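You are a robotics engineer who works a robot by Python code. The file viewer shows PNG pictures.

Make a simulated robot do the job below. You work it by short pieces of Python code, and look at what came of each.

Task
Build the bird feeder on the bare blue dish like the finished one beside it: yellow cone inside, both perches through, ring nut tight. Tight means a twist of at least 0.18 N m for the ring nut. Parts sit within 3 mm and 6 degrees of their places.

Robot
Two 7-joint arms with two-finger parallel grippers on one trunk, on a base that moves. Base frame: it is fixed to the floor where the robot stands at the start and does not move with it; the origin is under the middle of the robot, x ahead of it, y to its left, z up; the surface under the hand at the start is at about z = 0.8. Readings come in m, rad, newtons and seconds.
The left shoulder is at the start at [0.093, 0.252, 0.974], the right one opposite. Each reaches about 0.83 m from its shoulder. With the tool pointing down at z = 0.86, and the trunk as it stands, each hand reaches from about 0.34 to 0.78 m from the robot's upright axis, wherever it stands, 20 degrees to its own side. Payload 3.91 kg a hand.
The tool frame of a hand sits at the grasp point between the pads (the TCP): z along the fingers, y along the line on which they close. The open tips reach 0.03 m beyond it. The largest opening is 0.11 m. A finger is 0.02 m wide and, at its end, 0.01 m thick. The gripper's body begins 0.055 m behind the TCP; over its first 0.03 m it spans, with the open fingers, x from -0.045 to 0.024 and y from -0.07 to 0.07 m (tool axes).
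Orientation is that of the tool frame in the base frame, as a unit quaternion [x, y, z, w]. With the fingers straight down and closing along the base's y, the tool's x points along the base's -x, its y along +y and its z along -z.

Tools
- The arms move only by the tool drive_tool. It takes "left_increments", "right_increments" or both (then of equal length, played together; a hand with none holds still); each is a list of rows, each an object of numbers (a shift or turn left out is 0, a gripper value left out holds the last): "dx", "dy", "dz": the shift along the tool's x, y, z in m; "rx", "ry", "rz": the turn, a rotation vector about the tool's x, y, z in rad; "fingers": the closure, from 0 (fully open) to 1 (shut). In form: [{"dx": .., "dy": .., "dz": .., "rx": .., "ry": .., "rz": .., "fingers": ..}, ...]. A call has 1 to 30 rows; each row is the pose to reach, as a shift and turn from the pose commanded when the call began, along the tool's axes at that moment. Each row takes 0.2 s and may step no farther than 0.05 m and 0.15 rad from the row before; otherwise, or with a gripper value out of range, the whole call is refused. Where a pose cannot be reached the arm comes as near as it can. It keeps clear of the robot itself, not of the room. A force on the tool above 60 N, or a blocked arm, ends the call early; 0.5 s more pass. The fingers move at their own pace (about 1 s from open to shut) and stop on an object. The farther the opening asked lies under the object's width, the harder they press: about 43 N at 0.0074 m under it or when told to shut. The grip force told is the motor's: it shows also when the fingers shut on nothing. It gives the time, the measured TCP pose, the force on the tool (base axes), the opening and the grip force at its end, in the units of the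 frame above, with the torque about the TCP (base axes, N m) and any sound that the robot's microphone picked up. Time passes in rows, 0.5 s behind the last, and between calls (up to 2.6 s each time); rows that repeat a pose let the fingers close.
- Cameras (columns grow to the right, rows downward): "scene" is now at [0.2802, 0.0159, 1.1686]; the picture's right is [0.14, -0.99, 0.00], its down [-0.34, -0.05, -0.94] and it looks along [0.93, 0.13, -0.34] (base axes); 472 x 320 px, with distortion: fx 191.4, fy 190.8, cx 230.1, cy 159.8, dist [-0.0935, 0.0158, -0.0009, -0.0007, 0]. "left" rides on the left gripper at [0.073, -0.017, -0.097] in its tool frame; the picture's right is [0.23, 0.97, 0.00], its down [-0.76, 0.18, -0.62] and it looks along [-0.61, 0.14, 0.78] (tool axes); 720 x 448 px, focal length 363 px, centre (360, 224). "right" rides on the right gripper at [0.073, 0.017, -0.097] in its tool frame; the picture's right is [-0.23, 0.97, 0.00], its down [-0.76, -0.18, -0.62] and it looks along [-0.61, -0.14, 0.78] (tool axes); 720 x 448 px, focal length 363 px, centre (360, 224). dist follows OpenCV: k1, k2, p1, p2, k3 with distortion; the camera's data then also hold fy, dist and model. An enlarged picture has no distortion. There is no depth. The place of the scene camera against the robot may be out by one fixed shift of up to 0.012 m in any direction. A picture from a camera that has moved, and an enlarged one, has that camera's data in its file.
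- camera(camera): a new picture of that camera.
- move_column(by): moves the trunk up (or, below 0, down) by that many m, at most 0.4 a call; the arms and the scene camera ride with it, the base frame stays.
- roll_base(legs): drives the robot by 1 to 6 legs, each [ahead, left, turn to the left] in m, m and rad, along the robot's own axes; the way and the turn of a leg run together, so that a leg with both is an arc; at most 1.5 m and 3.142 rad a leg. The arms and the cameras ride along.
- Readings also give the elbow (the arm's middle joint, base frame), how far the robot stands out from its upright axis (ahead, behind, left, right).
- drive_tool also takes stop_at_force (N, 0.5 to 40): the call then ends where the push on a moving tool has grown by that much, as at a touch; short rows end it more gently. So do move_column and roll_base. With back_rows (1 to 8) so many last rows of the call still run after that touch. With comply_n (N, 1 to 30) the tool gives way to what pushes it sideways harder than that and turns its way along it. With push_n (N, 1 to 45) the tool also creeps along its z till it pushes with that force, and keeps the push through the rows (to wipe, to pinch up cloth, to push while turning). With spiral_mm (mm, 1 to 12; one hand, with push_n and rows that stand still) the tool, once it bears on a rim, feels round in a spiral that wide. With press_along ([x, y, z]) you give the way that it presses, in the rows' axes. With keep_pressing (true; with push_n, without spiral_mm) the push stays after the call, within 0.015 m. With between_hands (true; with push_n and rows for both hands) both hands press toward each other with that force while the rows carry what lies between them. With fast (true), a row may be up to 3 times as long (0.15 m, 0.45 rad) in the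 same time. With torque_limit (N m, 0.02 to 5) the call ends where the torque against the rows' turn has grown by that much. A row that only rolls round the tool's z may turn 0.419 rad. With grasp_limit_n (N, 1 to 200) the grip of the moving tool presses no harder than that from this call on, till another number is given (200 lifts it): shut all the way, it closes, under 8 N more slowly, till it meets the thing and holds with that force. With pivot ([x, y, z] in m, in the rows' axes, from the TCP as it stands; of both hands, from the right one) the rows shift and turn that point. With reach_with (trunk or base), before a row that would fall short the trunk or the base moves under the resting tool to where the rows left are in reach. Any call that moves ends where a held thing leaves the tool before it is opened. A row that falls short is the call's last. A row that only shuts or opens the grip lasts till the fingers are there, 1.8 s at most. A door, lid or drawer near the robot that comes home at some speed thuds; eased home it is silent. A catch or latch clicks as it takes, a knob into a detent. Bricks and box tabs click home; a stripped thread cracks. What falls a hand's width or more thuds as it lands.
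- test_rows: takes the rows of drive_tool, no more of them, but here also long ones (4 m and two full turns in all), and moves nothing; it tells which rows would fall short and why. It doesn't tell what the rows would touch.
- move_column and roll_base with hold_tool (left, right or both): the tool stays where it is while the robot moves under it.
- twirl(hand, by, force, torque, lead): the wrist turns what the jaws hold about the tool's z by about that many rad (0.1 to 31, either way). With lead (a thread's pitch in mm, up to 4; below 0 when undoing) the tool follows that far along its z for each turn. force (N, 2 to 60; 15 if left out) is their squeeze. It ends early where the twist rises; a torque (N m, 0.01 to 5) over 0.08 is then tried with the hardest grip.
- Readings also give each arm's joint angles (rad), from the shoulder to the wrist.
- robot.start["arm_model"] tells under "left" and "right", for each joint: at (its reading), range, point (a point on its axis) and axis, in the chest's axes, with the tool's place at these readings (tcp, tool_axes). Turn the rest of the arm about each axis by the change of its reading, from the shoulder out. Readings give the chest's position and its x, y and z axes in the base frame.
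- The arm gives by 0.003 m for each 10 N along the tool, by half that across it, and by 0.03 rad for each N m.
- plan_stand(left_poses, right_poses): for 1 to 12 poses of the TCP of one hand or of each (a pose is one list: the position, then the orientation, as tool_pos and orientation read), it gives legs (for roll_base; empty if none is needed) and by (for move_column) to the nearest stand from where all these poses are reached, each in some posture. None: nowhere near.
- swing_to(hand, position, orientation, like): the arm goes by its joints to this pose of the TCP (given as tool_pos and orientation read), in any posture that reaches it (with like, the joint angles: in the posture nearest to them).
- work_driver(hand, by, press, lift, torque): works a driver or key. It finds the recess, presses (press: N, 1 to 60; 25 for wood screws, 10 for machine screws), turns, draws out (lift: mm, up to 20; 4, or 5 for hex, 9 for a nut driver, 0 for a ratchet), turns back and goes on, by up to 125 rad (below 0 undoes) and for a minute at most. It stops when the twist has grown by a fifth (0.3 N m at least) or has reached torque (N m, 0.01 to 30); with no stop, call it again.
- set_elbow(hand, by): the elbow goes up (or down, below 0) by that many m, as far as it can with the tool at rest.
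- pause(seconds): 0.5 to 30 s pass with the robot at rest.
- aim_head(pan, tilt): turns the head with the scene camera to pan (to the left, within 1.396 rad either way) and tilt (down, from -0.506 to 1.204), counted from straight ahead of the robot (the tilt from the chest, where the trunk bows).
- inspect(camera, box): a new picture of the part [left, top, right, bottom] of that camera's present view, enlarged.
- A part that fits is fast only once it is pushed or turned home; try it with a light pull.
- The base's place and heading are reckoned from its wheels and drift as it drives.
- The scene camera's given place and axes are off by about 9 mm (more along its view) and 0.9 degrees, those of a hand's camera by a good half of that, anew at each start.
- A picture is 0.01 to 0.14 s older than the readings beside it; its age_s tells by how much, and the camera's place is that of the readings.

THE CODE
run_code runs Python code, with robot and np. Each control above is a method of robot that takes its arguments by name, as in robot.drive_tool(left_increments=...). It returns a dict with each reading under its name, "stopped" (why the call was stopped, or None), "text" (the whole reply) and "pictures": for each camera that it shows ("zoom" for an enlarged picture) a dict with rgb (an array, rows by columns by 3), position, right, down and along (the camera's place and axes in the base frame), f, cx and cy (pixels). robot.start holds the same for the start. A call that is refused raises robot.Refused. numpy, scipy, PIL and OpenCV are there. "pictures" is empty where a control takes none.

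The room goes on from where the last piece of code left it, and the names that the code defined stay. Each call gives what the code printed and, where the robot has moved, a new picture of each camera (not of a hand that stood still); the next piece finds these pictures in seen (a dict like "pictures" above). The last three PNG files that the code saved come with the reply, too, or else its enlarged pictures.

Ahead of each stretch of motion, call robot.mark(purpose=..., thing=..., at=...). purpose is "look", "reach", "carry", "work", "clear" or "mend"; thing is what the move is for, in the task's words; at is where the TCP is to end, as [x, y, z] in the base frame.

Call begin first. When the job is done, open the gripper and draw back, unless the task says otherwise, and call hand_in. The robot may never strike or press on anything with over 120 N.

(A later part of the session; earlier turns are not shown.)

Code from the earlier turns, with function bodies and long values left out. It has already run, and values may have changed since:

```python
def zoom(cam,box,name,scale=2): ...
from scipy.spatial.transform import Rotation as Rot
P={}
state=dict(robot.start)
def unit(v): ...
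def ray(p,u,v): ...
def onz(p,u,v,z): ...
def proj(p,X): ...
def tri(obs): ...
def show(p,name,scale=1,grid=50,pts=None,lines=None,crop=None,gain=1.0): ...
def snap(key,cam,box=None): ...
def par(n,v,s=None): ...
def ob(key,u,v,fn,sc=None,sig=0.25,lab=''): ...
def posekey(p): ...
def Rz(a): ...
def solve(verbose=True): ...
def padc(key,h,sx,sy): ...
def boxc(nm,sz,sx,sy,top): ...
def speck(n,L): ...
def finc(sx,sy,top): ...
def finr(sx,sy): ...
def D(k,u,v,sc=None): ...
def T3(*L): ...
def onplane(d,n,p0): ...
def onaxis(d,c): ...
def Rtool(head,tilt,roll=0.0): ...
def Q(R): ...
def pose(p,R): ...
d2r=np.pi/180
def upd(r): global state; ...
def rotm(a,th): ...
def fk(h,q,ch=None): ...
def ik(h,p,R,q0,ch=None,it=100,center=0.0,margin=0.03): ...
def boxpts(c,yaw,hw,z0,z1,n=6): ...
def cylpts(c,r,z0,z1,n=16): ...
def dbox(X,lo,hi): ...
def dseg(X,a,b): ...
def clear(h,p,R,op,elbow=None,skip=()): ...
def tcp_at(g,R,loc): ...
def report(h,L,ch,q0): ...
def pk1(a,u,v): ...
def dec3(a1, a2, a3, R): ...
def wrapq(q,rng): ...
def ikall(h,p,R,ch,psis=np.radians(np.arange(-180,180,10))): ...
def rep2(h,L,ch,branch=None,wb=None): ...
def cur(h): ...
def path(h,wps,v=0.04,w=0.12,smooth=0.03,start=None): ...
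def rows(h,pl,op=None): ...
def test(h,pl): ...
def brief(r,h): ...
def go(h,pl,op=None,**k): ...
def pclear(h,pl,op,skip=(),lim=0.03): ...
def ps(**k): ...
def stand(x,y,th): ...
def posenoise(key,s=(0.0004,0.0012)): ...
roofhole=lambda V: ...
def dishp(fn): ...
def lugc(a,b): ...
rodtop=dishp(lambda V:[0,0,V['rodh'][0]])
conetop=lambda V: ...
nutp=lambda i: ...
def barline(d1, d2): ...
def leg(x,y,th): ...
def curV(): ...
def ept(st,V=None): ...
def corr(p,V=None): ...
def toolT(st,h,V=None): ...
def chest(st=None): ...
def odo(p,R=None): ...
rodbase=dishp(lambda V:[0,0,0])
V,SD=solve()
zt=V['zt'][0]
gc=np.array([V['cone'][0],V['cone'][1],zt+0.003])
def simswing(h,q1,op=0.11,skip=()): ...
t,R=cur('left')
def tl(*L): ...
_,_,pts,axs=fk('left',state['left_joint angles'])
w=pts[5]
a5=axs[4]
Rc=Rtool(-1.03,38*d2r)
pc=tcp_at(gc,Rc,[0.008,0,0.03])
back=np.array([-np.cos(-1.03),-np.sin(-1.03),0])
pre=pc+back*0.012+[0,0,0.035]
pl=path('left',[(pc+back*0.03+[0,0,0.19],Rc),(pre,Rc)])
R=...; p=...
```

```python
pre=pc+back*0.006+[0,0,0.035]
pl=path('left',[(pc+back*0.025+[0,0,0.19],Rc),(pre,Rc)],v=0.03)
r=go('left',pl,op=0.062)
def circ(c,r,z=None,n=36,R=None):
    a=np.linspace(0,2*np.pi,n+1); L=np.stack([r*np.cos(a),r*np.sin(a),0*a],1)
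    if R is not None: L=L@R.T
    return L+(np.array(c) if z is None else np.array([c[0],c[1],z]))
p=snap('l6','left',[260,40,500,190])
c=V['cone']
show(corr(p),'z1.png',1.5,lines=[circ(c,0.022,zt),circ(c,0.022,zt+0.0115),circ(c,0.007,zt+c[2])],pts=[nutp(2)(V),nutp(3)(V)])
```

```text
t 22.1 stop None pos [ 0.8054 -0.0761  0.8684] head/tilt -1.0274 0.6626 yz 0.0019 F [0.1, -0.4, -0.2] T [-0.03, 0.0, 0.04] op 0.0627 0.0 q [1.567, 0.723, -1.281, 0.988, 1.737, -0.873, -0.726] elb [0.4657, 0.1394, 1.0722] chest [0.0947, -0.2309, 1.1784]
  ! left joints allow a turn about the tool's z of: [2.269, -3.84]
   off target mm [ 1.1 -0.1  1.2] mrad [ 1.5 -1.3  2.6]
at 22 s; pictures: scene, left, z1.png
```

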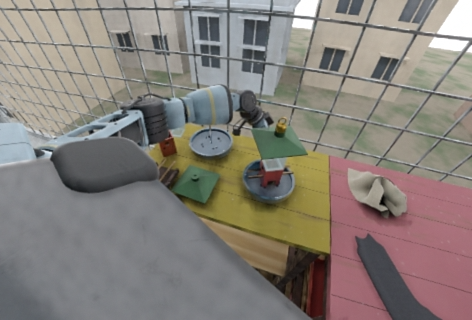

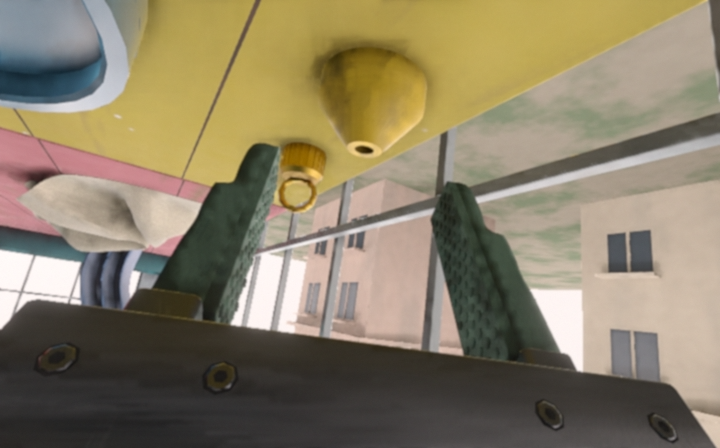

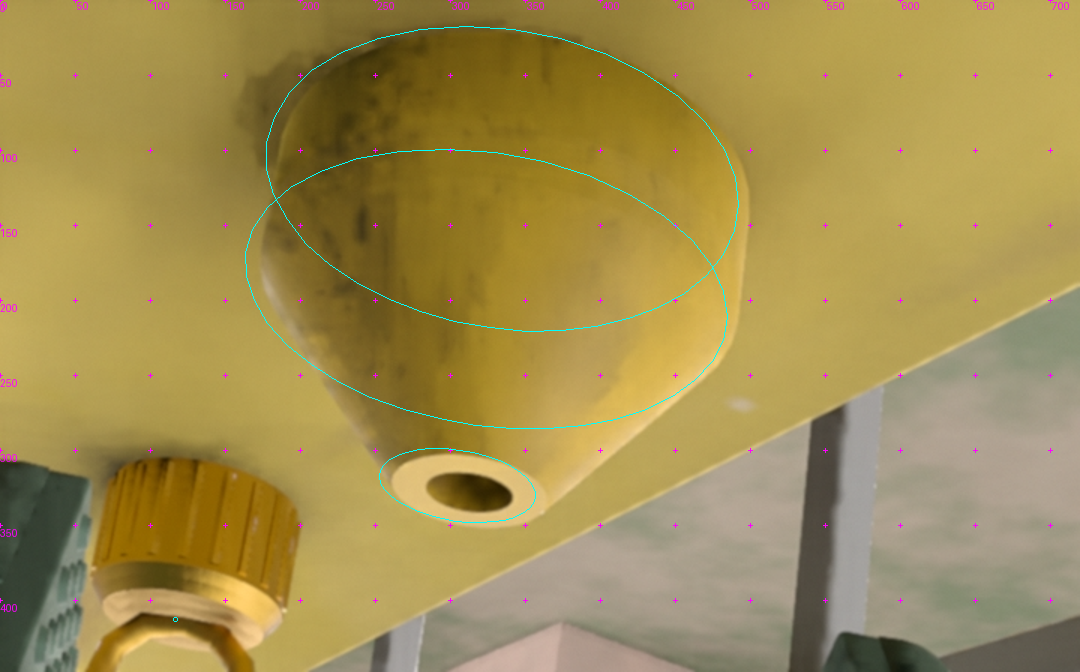

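```python
posenoise('l6',(0.0008,0.002)); ob('l6',469.5,492,conetop,lab='cone'); ob('l6',190,618,nutp(2),lab='nut',sig=0.5)
snap('l6_nut','left',[240,135,360,215]); snap('l6_full','left')
V,SD=solve(); print(V['cone'],V['zt'],V[posekey(P['l6'])],V['e1'])
def local_shift(key):
    """map point -> where it lies in the uncorrected (reading) frame of this picture's pose"""
    p=P[key]; a=corr(p); V2=curV(); V2.pop(posekey(p),None); b=corr(p,V2)
    Ra=np.stack([a['right'],a['down'],a['along']],1);Rb=np.stack([b['right'],b['down'],b['along']],1)
    return lambda X:b['position']+Rb@Ra.T@(np.array(X)-a['position'])
zt=V['zt'][0]
gc=local_shift('l6')([V['cone'][0],V['cone'][1],zt+0.003]); pc=tcp_at(gc,Rc,[0.008,0,0.03]); print(gc,pc)
r=go('left',path('left',[(pc,Rc)],v=0.012),stop_at_force=6)
p=snap('l7','left',[240,100,480,250])
show(corr(p),'z1.png',1.5,lines=[circ(gc,0.022,gc[2]-0.003),circ(gc,0.007,gc[2]+0.0265)])
```

```text
rms 0.37940603903316855
[ 0.8137 -0.0915  0.0298] [0.8006] [-0.0004 -0.0001 -0.0002 -0.0001 -0.0008 -0.0002] [-0.     -0.0011 -0.     -0.0005 -0.0001 -0.0075]
[ 0.8142 -0.0913  0.8035] [ 0.808  -0.0809  0.8321]
t 24.5 stop None pos [ 0.8073 -0.0791  0.8312] head/tilt -1.0298 0.6606 yz 0.0012 F [-0.6, 0.6, 0.2] T [-0.03, -0.03, 0.01] op 0.0627 0.1 q [1.511, 0.66, -1.257, 0.885, 1.747, -0.838, -0.808] elb [0.4669, 0.124, 1.0547] chest [0.0947, -0.2309, 1.1784]
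  ! left joints allow a turn about the tool's z of: [2.094, -3.84]
   off target mm [-0.6  1.8 -0.9] mrad [2.8 0.4 0.2]
at 25 s; pictures: scene, left, z1.png
```

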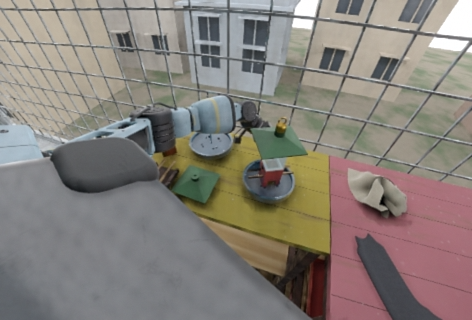

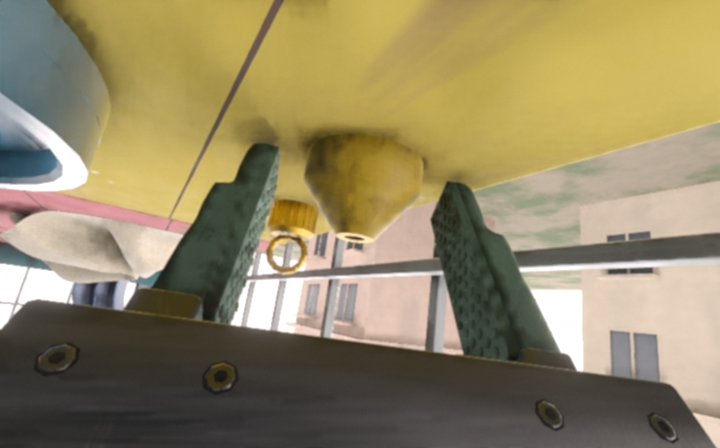

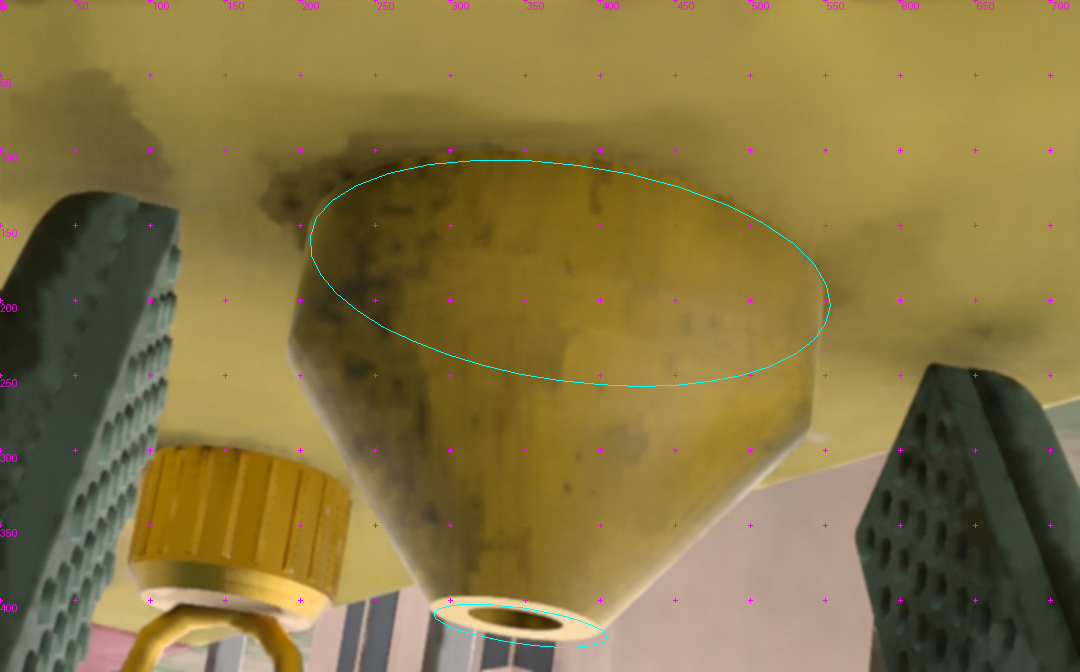

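```python
def grip(h,op,n=1,**k):
    r=upd(robot.drive_tool(**{h+'_increments':[{'fingers':float(np.clip(1-op/0.11,0,1))}]*n},**k)); brief(r,h); return r
r=grip('left',0,n=2,grasp_limit_n=20)
p=snap('l8','left',[240,100,480,250])
show(corr(p),'z1.png',1.5,lines=[circ(gc,0.022,gc[2]-0.003),circ(gc,0.007,gc[2]+0.0265)])
```

```text
t 26.2 stop None pos [ 0.8073 -0.079   0.8312] head/tilt -1.0298 0.6606 yz 0.0012 F [0.2, 0.9, -0.1] T [0.0, 0.03, -0.02] op 0.0418 20.5 q [1.511, 0.661, -1.257, 0.885, 1.747, -0.838, -0.808] elb [0.4669, 0.124, 1.0547] chest [0.0947, -0.2309, 1.1784]
  ! left_mean force: [-0.02, 0.09, 0.09]
  ! right_mean force: [0.09, -0.1, -0.13]
  ! left joints allow a turn about the tool's z of: [2.094, -3.84]
at 26 s; pictures: scene, left, z1.png
```

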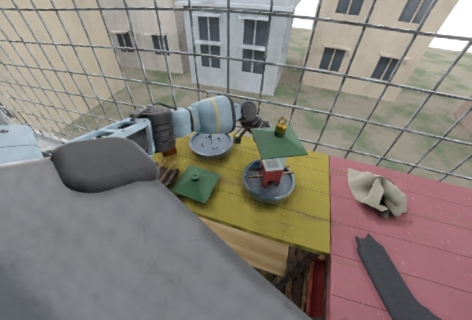

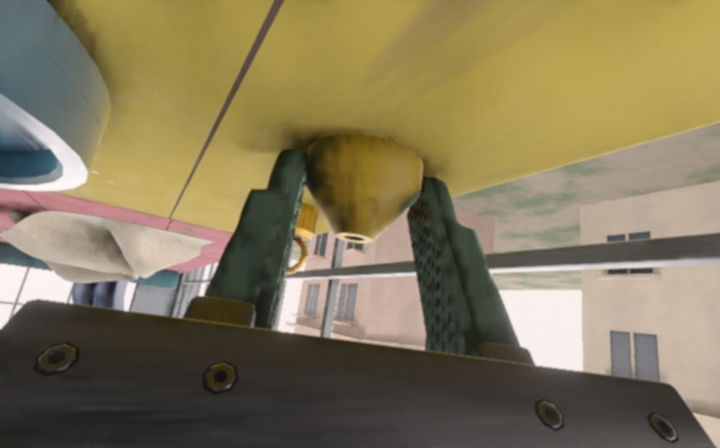

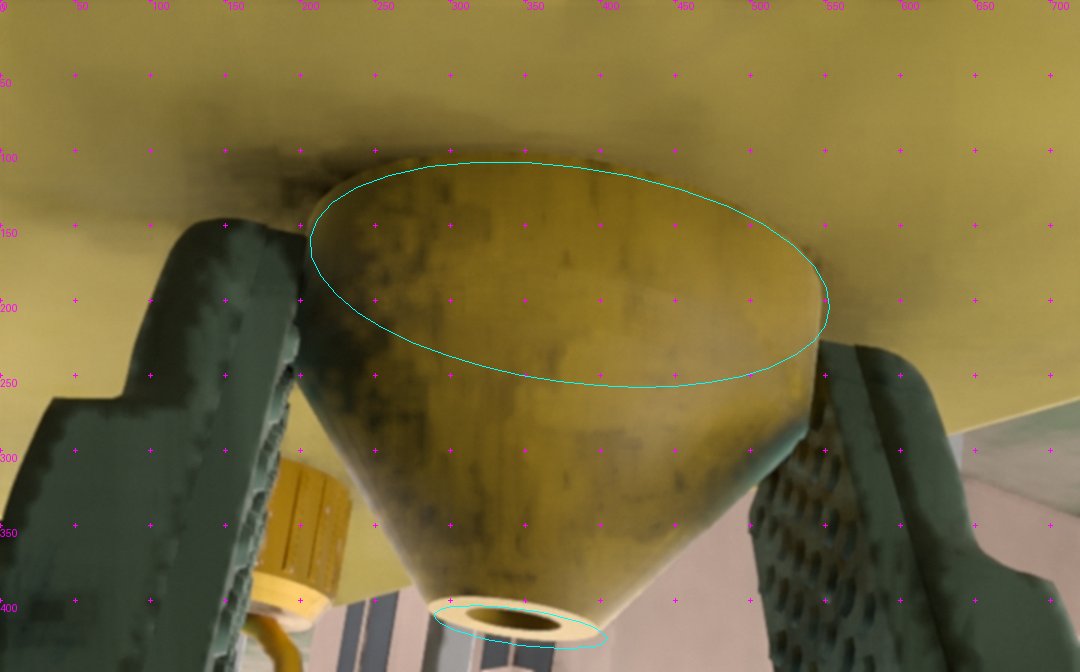

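```python
t,R=cur('left')
o,d=ray(*D('l8',514,619.5)); top=o+d*((gc+[0,0,0.0265]-o)@d)
cone_top_t=R.T@(top-t); cone_ax_t=R.T@[0,0,1.]; cone_bot_t=cone_top_t-0.030*cone_ax_t; print(cone_top_t,cone_bot_t)
RT=rodtop(V); print(RT)
Rp=Rz(0.63)@R
p1=t+back*0.02+[0,0,0.12]; p2=t+back*0.05+[0,0,0.265]
p3=tcp_at(RT+[0,0,0.03],Rp,cone_bot_t); p4=tcp_at(RT+[0,0,0.008],Rp,cone_bot_t)
pl=path('left',[(p1,R),(p2,Rz(0.1)@R),(p3,Rp),(p4,Rp)],v=0.03,smooth=0.02); test('left',pl); pclear('left',pl,0.044)
robot.mark(purpose='carry',thing='yellow cone',at=odo(tcp_at(rodbase(V),Rp,cone_bot_t)))
r=go('left',pl)
show(snap('l9','left',[240,100,480,250]),'z1.png',1.5)
u,v=proj(corr(snap('s9f','scene')),RT)[0]
show(snap('s9','scene',[u-40,v-30,u+40,v+24]),'z2.png',2)
show(snap('l9b','left',[260,40,500,190]),'z3.png',1.5)
```

```text
[-0.01  -0.001  0.01 ] [ 0.0084 -0.0011  0.0337]
[0.717  0.1379 1.0367]
18 rows: every row is in reach
{'rod': ('fing-', 0.021, 17), 'fence': ('g', 0.018, 0)}
t 30.2 stop None pos [0.705  0.1469 1.0746] head/tilt -0.4060 0.6634 yz -0.0016 F [0.5, -0.1, 0.4] T [-0.01, -0.01, 0.01] op 0.0418 20.3 q [1.852, 1.459, -1.281, 1.714, 1.511, -1.077, 0.11] elb [0.3169, 0.31, 1.1749] chest [0.0945, -0.2308, 1.1788]
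  ! left joints allow a turn about the tool's z of: [2.967, -2.793]
   off target mm [ 0.6  2.5 -1.9] mrad [-3.6 -1.4 -6.2]
at 30 s; pictures: scene, left, z1.png, z2.png, z3.png
```

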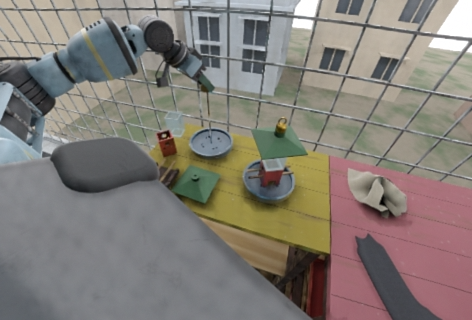

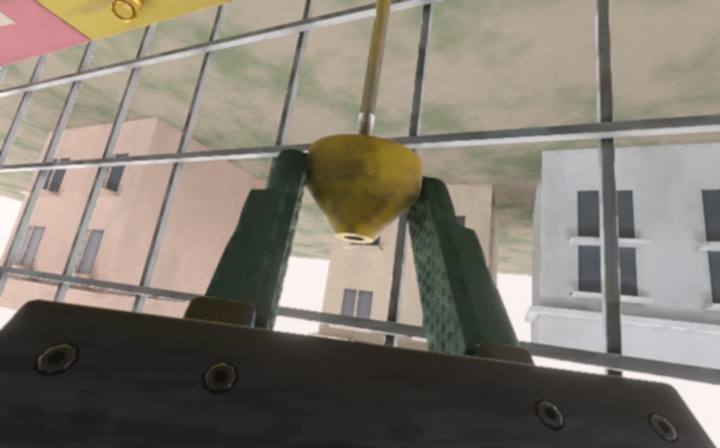

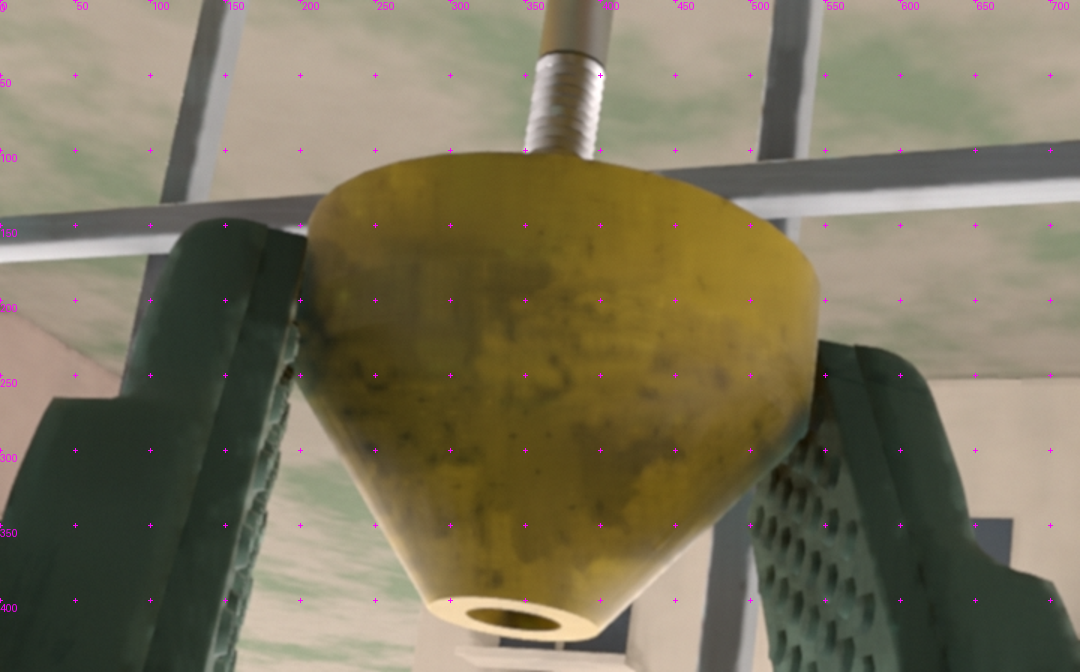

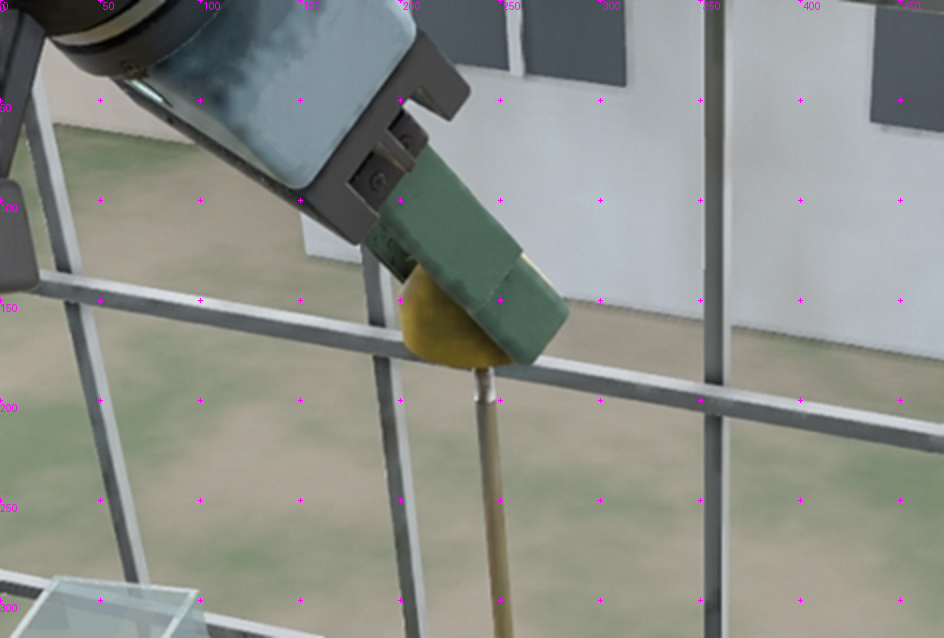

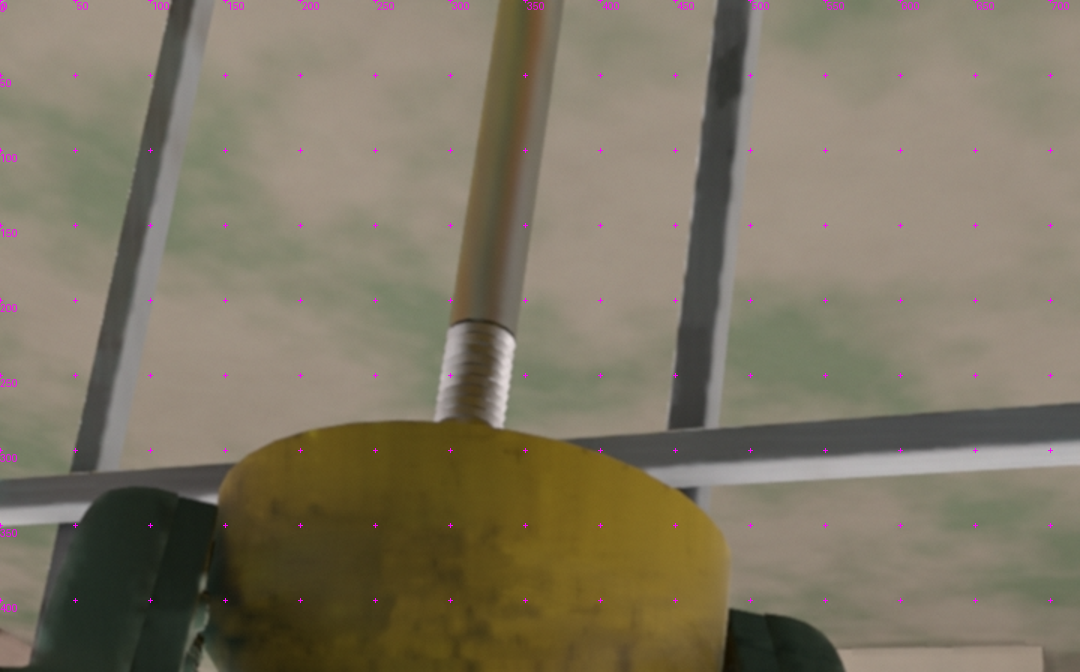

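```python
t,R=cur('left'); print('cone bottom by reading',t+R@cone_bot_t-RT)
def lat(l,c=None):
    X,s=onaxis(D(*l),RT if c is None else c); return round(float(s)*1000,2),round(float(X[2]),4)
print('left rod',[lat(l) for l in [('l9b',499,10),('l9b',563,10),('l9b',451,322),('l9b',517,330),('l9',539,58),('l9',606,62)]])
print('left cone',[lat(l) for l in [('l9',308,226),('l9',819,285),('l9',426,605),('l9',600,634),('l9',513,619.5)]])
print('scene rod',[lat(l) for l in [('s9',475,402),('s9',496,402),('s9',492,620),('s9',512,620)]])
print('scene cone',[lat(l) for l in [('s9',399.5,300),('s9',401.5,332)]])
for k in ['l9','s9']: print(unit((RT-corr(P[k])['position'])[:2]))
cb=t+R@cone_bot_t
show(corr(P['s9']),'z1.png',6,crop=(170,110,310,230),grid=0,lines=[circ(cb,0.022),circ(cb+[0,0,0.0115],0.022),circ(RT-[0,0,0.0135],0.003)])
show(corr(P['s9']),'z2.png',6,crop=(170,110,310,230),grid=10)
```

```text
cone bottom by reading [0.0006 0.0024 0.0062]
left rod [(-3.01, 0.9891), (2.88, 0.988), (-2.95, 1.022), (2.9, 1.0217), (-3.02, 1.0224), (2.87, 1.0218)]
left cone [(-20.18, 1.0416), (23.7, 1.0398), (-5.22, 1.0726), (8.98, 1.0728), (1.88, 1.0727)]
scene rod [(3.16, 1.0235), (-2.98, 1.0232), (3.55, 0.9495), (-2.79, 0.9491)]
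scene cone [(21.96, 1.0552), (22.36, 1.0458)]
[ 0.959  -0.2833]
[0.819  0.5738]
at 30 s; pictures: z1.png, z2.png
```

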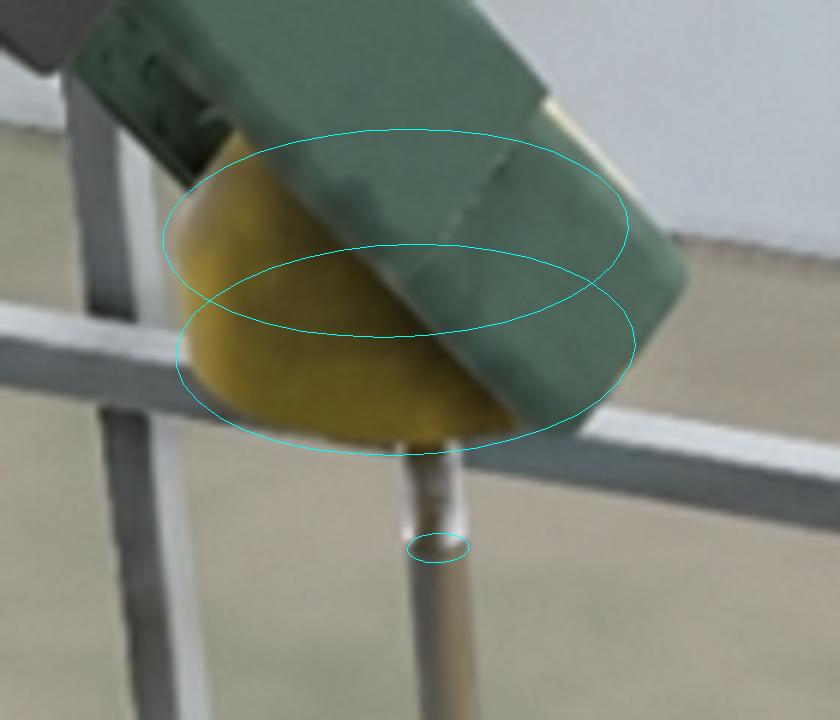

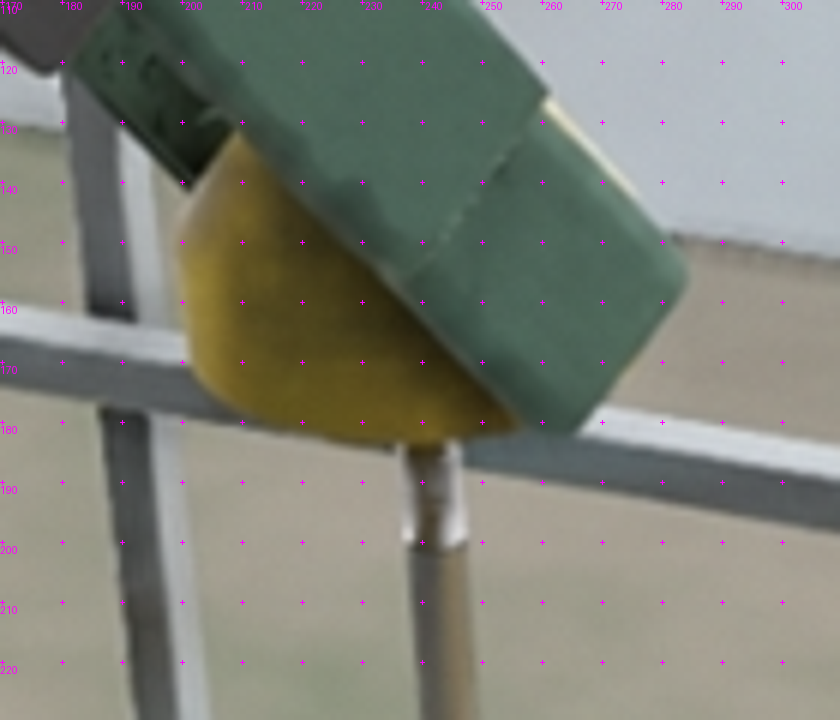

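```python
def nudge(h,d,n=2,rot=None,about=None,op=None,hold=0,**k):
    t,R=cur(h); pl=[]
    for s in list(np.arange(1,n+1)/n)+[1.0]*hold:
        dR=np.eye(3) if rot is None else Rot.from_rotvec(np.array(rot)*s).as_matrix()
        c=t if about is None else np.array(about)
        pl.append((c+dR@(t-c)+np.array(d)*s,dR@R))
    return go(h,pl,op,**k)
r=nudge('left',[-0.0014,-0.0016,-0.004],n=2)
show(snap('l10','left',[240,100,480,250]),'z1.png',1.5)
sb=[u-40,v-30,u+40,v+24]
show(snap('s10','scene',sb),'z2.png',6,crop=(170,110,310,230),grid=10)
```

```text
t 30.9 stop None pos [0.7044 0.1442 1.0702] head/tilt -0.4054 0.6630 yz 0.0002 F [0.8, 0.1, 0.8] T [0.0, 0.0, -0.03] op 0.0418 20.5 q [1.843, 1.464, -1.285, 1.726, 1.508, -1.066, 0.119] elb [0.317, 0.3105, 1.1727] chest [0.0946, -0.2308, 1.1788]
  ! left joints allow a turn about the tool's z of: [3.142, -2.793]
   off target mm [ 0.8 -1.1 -0.4] mrad [ 1.9 -0.4  0.6]
at 31 s; pictures: scene, left, z1.png, z2.png
```

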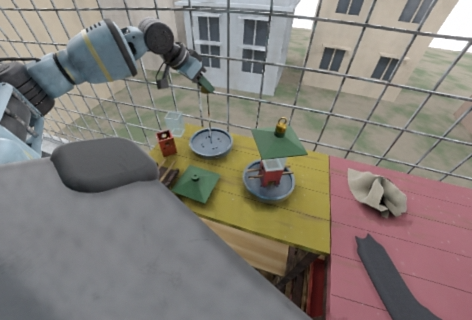

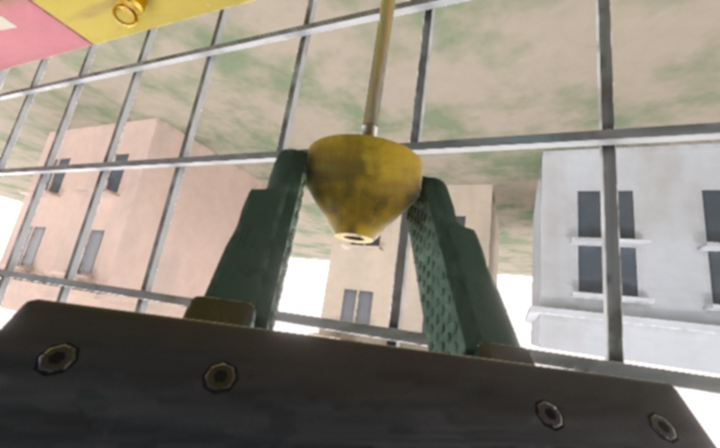

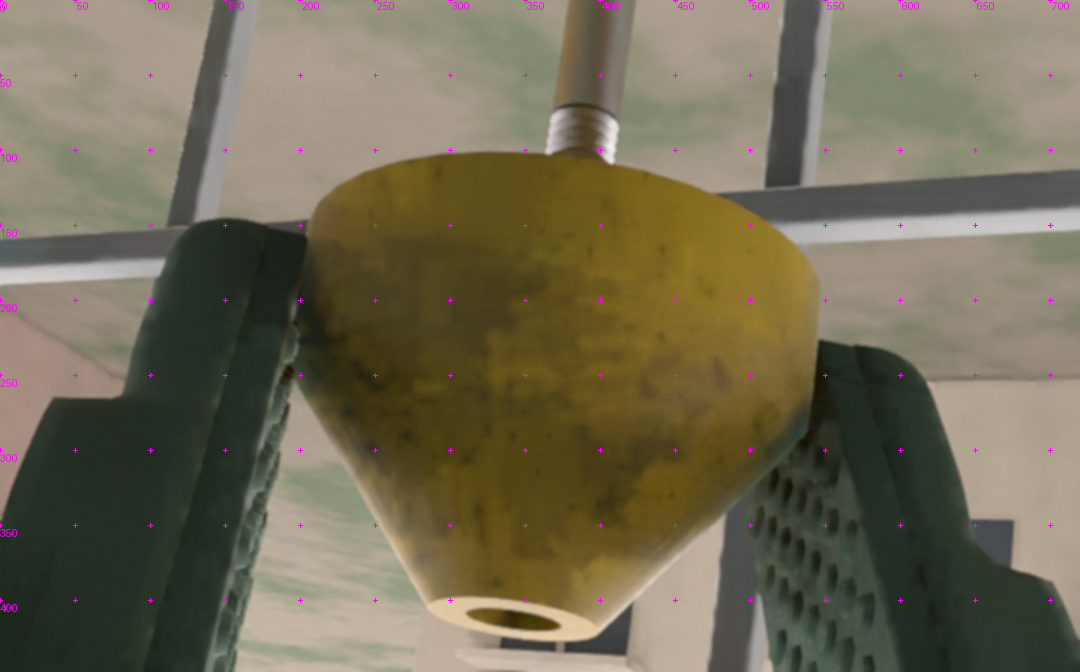

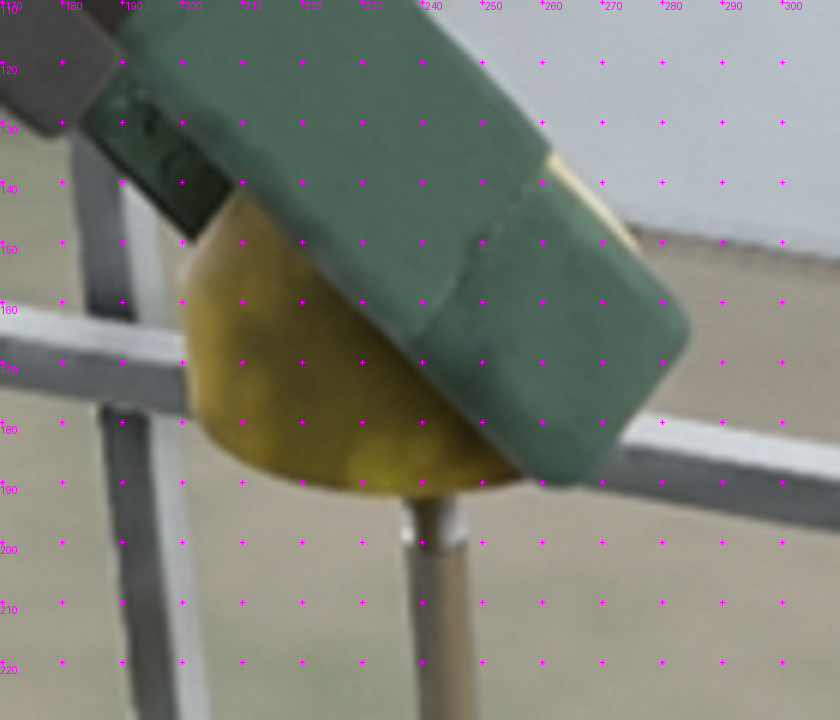

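```python
t,R=cur('left')
zs=np.cumsum([0.0015]*6+[0.003,0.004]+[0.005]*5)
r=go('left',[(t-[0,0,z],R) for z in zs]+[(t-[0,0,zs[-1]],R)]*0,stop_at_force=3)
show(snap('l11','left',[200,90,520,290]),'z1.png',1.5)
```

```text
t 33.4 stop stopped in row 10 (left hand): the force on the tool changed by as much as was asked; the commanded pose now lies on the row's line, as far along as the tool got pos [0.7038 0.144  1.055 ] head/tilt -0.4035 0.6631 yz -0.0004 F [-0.1, 0.5, 0.0] T [-0.01, 0.02, 0.05] op 0.0418 21.0 q [1.81, 1.466, -1.295, 1.731, 1.494, -1.026, 0.124] elb [0.315, 0.3122, 1.1672] chest [0.0944, -0.2308, 1.1788]
  ! left joints allow a turn about the tool's z of: [3.142, -2.793]
  ! stopped in row 10 (left hand): the force on the tool changed by as much as was asked; the commanded pose now lies on the row's line, as far along as the tool got
   off target mm [-0.6 -0.2 25.8] mrad [-0.6  0.1  1.9]
at 33 s; pictures: scene, left, z1.png
```

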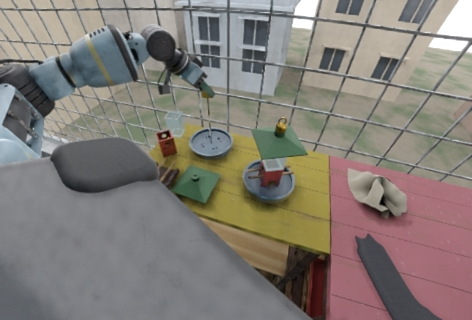

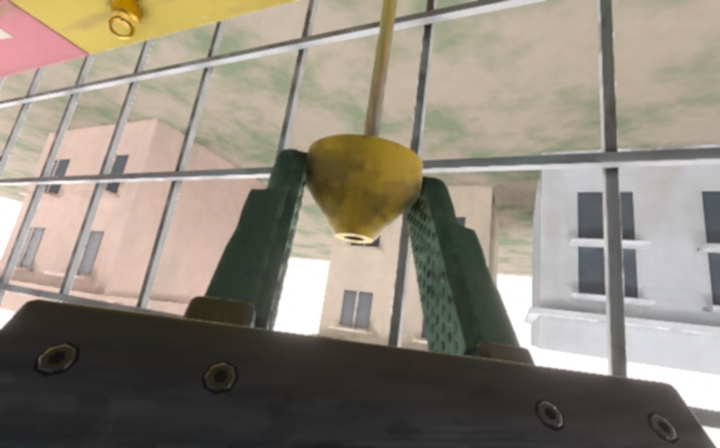

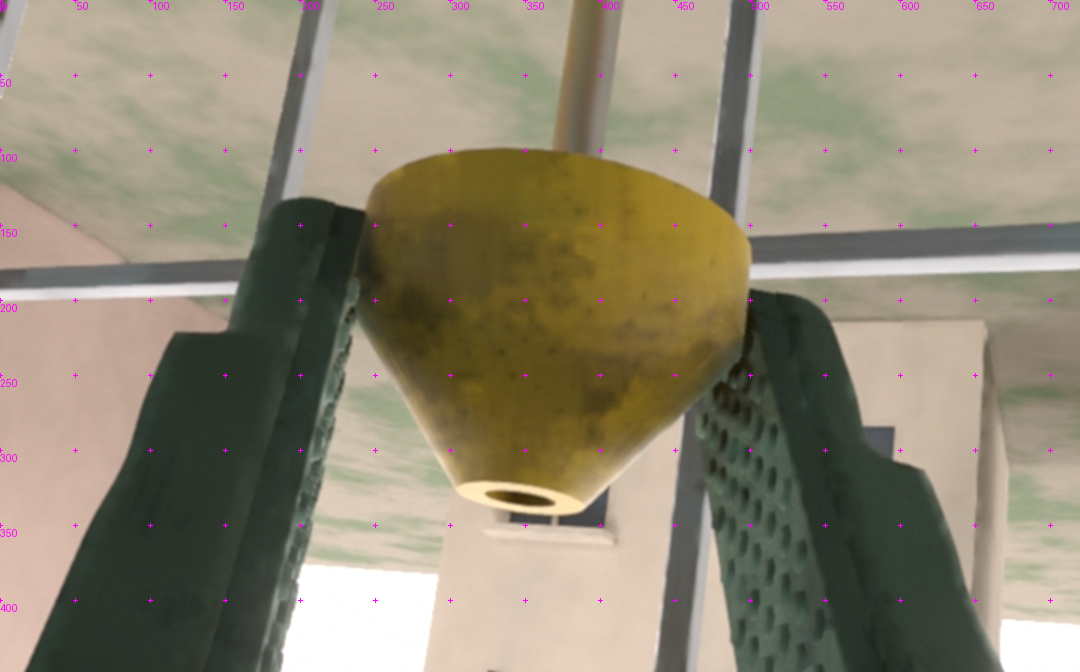

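```python
print('left rod',[lat(l) for l in [('l11',571,5),('l11',621,5),('l11',555,140),('l11',603,145)]])
print('left cone',[lat(l) for l in [('l11',367,205),('l11',751,250),('l11',520,498.5)]])
show(snap('s11','scene',sb),'z2.png',6,crop=(170,130,310,250),grid=10)
show(snap('l11b','left',[300,100,440,188]),'z1.png',1.5)
```

```text
left rod [(-2.75, 0.9915), (3.22, 0.9905), (-2.26, 1.0096), (3.38, 1.0093)]
left cone [(-22.43, 1.0212), (21.88, 1.0198), (-0.29, 1.0525)]
at 33 s; pictures: z2.png, z1.png
```

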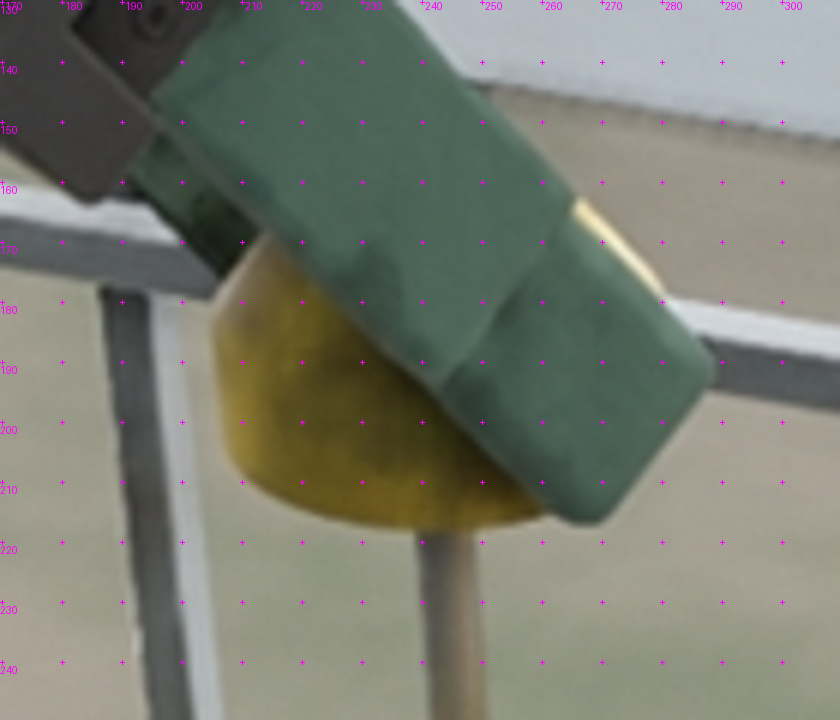

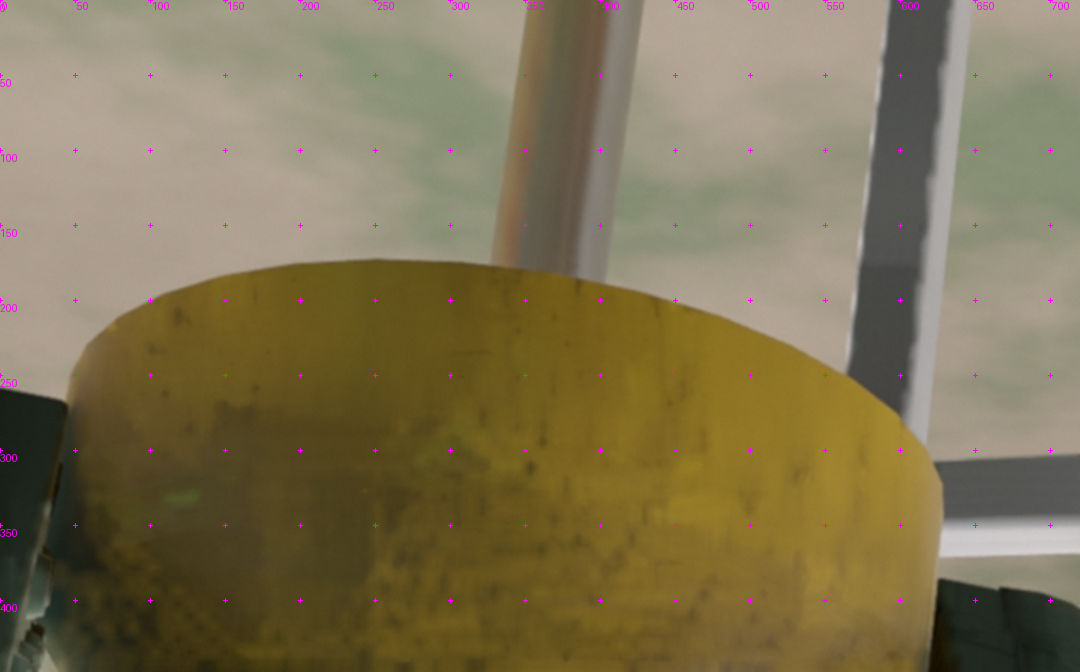

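```python
for k in ['l0_red','l3_a','l4_a','s5_g','l6','l7','l8','l9','l10','l11']:
    st=P[k]['state']; p,R,_,_=fk('left',st['left_joint angles'],chest(st)); t,Rr=toolT(st,'left')
    print(k,((p-t)*1000).round(1),(Rot.from_matrix(R@Rr.T).as_rotvec()*1000).round(1), ((t+Rr@cone_bot_t-RT)*1000).round(1))
def crop2(k,u,v,x0,y0,sc=6): return (k,(u+.5)/sc-.5+x0,(v+.5)/sc-.5+y0,1)
print('s9',[lat(crop2('s9',*a,170,110)) for a in[(177,250),(187,345),(403,535),(468,535),(421,710),(482,710)]])
print('s10',[lat(crop2('s10',*a,170,110)) for a in[(180,295),(190,400),(403,535),(468,535),(421,710),(482,710)]])
print('s11',[lat(crop2('s11',*a,170,130)) for a in[(211,330),(222,430),(417,540),(477,540),(431,710),(490,710)]])
for k in ['s9','s10','s11']: print(P[k]['position'],P[k]['along'],P[k]['f'],P[k]['cx'],P[k]['cy'],P[k]['age_s'])
```

```text
l0_red [0.  1.3 0.9] [0.3 0.3 1.6] [-281.3  155.9   59. ]
l3_a [1.7 1.8 0.8] [-0.5 -0.7  2.8] [-280.8  155.4  257.8]
l4_a [-0.4  0.5 -1. ] [ 0.2  0.2 -2.3] [-163.1 -180.3  260.7]
s5_g [ 1.  -0.7 -0.2] [ 0.8 -1.1  0.6] [  -0.5 -130.4   91.4]
l6 [-1.3  1.5 -1.4] [-1.4  2.2 -4.3] [  94.4 -226.8 -200.1]
l7 [-1.9  0.3 -1.5] [-0.5 -0.1 -2.1] [  96.8 -229.6 -237.3]
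l8 [-1.8  0.8 -1.5] [-0.1 -0.2 -1.3] [  96.8 -229.5 -237.3]
l9 [ 0.   0.2 -0.8] [ 1.3 -3.6  0.2] [0.6 2.4 6.2]
l10 [-1.4  1.1 -1. ] [-2.1 -0.5 -0.5] [ 0.  -0.3  1.8]
l11 [-0.3  0.5 -1.3] [ 1.  -0.3 -2.8] [ -0.6  -0.5 -13.4]
s9 [(22.29, 1.0543), (22.3, 1.045), (3.36, 1.0248), (-2.97, 1.0245), (3.03, 1.0062), (-3.04, 1.0058)]
s10 [(22.45, 1.05), (22.57, 1.0396), (3.35, 1.0248), (-2.97, 1.0245), (3.02, 1.0062), (-3.04, 1.0059)]
s11 [(21.11, 1.0344), (21.07, 1.0241), (3.03, 1.0116), (-2.9, 1.0112), (3.05, 0.9929), (-2.9, 0.9926)]
[ 0.2398 -0.1985  1.3324] [ 0.6094  0.3381 -0.7171] 1066.9 369.3 565.1 0.033
[ 0.2399 -0.1985  1.3324] [ 0.6094  0.3382 -0.7171] 1066.9 369.3 565.1 0.03
[ 0.2397 -0.1985  1.3324] [ 0.6095  0.3381 -0.7171] 1066.9 369.3 565.1 0.021
at 33 s; pictures: none, as the robot has not moved
```

```python
t,R=cur('left'); c=np.array([-0.0005,0.00075,0])
zs=np.cumsum([0.0005,0.0015,0.002,0.002,0.003,0.004]+[0.005]*6)
r=go('left',[(t+c-[0,0,z],R) for z in zs],stop_at_force=5)
show(snap('l12','left',[200,90,520,290]),'z1.png',1.5)
show(snap('s12','scene',sb),'z2.png',6,crop=(170,180,310,300),grid=10)
```

```text
t 36.7 stop None pos [0.7039 0.1441 1.0123] head/tilt -0.4054 0.6630 yz 0.0002 F [-0.1, 0.5, 0.3] T [0.02, -0.03, 0.02] op 0.0418 20.5 q [1.724, 1.473, -1.333, 1.74, 1.459, -0.906, 0.138] elb [0.3126, 0.3151, 1.1645] chest [0.0945, -0.2308, 1.1788]
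  ! left joints allow a turn about the tool's z of: [3.142, -2.793]
   off target mm [ 0.6 -0.7  0.3] mrad [ 0.6 -0.1 -1.9]
at 37 s; pictures: scene, left, z1.png, z2.png
```

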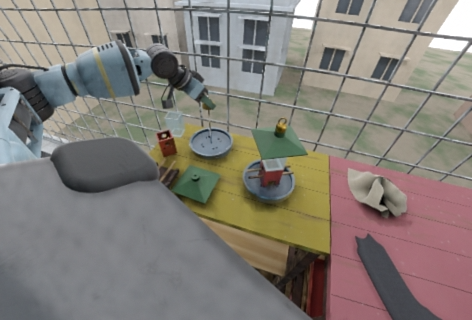

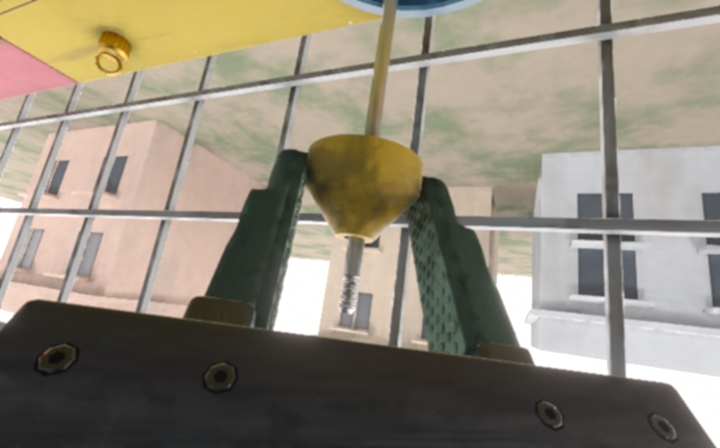

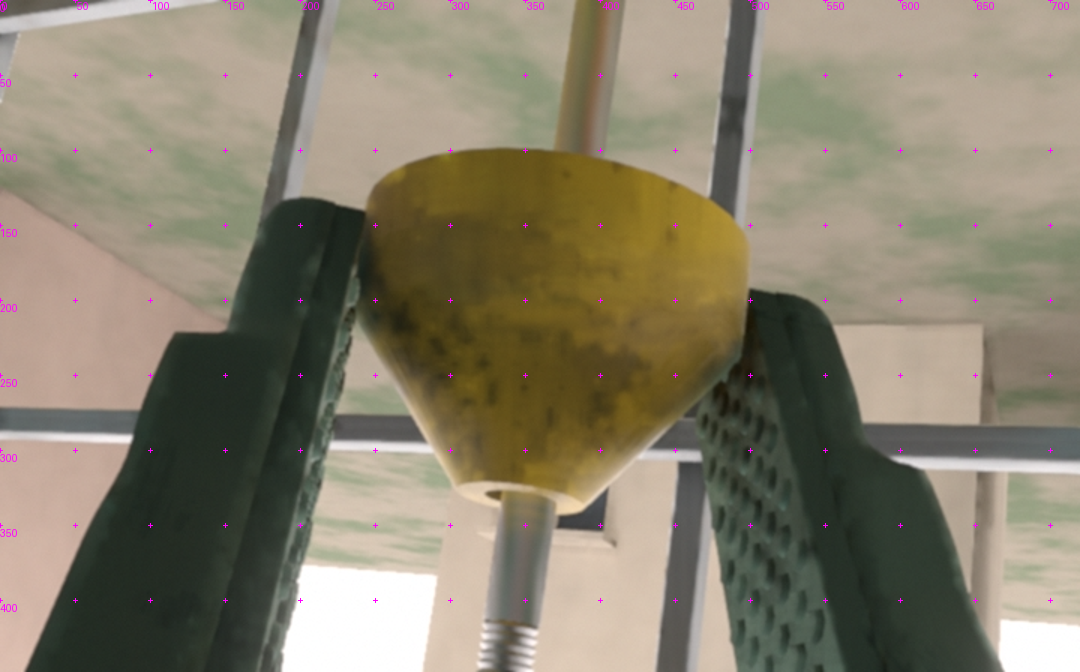

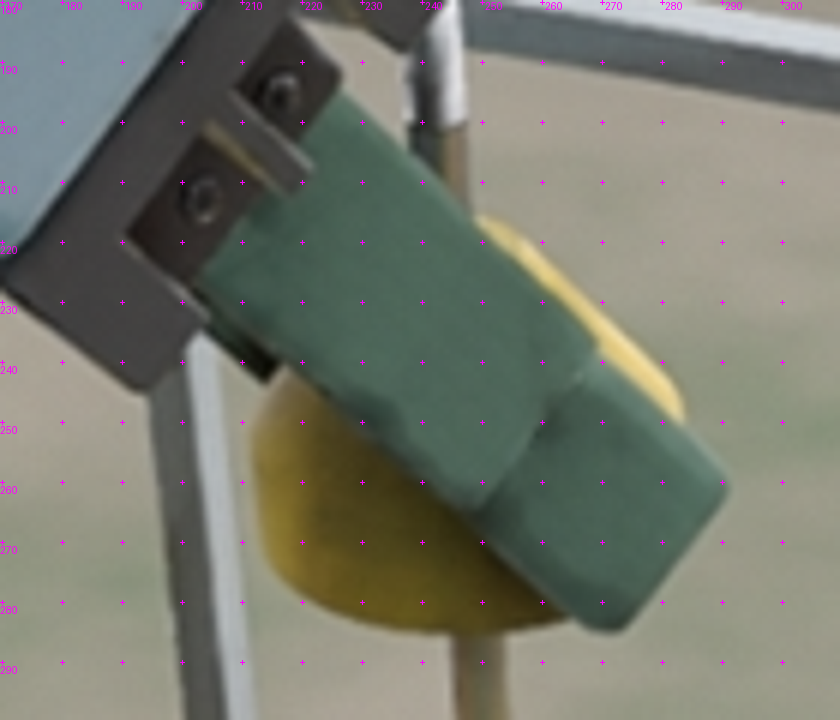

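```python
t,R=cur('left'); c=np.array([0.0001,0.0008,0]); H=(t+R@cone_bot_t)[2]-rodbase(V)[2]; print(H)
zs=list(np.linspace(0,H-0.008,9)[1:])+[H-0.005,H-0.003,H-0.0015,H-0.0005,H+0.0005]
r=go('left',[(t+c-[0,0,z],R) for z in zs],stop_at_force=5)
t,R=cur('left'); print((t+R@cone_bot_t-rodbase(V)))
show(snap('l13','left',[200,70,520,270]),'z1.png',1.5)
show(snap('s13','scene',[170,112,250,166]),'z2.png',2)
```

```text
0.16602251440080562
t 42.3 stop stopped in row 7 (left hand): the force on the tool changed by as much as was asked; the commanded pose now lies on the row's line, as far along as the tool got pos [0.7039 0.1448 0.8957] head/tilt -0.4047 0.6626 yz 0.0021 F [-1.8, 2.6, -0.3] T [0.09, 0.07, 0.02] op 0.0414 19.9 q [1.51, 1.407, -1.419, 1.658, 1.354, -0.616, 0.175] elb [0.3269, 0.3032, 1.1405] chest [0.0944, -0.2305, 1.1788]
  ! left joints allow a turn about the tool's z of: [3.142, -2.793]
  ! stopped in row 7 (left hand): the force on the tool changed by as much as was asked; the commanded pose now lies on the row's line, as far along as the tool got
   off target mm [-0.1 -0.1 49.9] mrad [ 1.9 -0.4  0.6]
[-0.0005  0.0004  0.0494]
at 42 s; pictures: scene, left, z1.png, z2.png
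```

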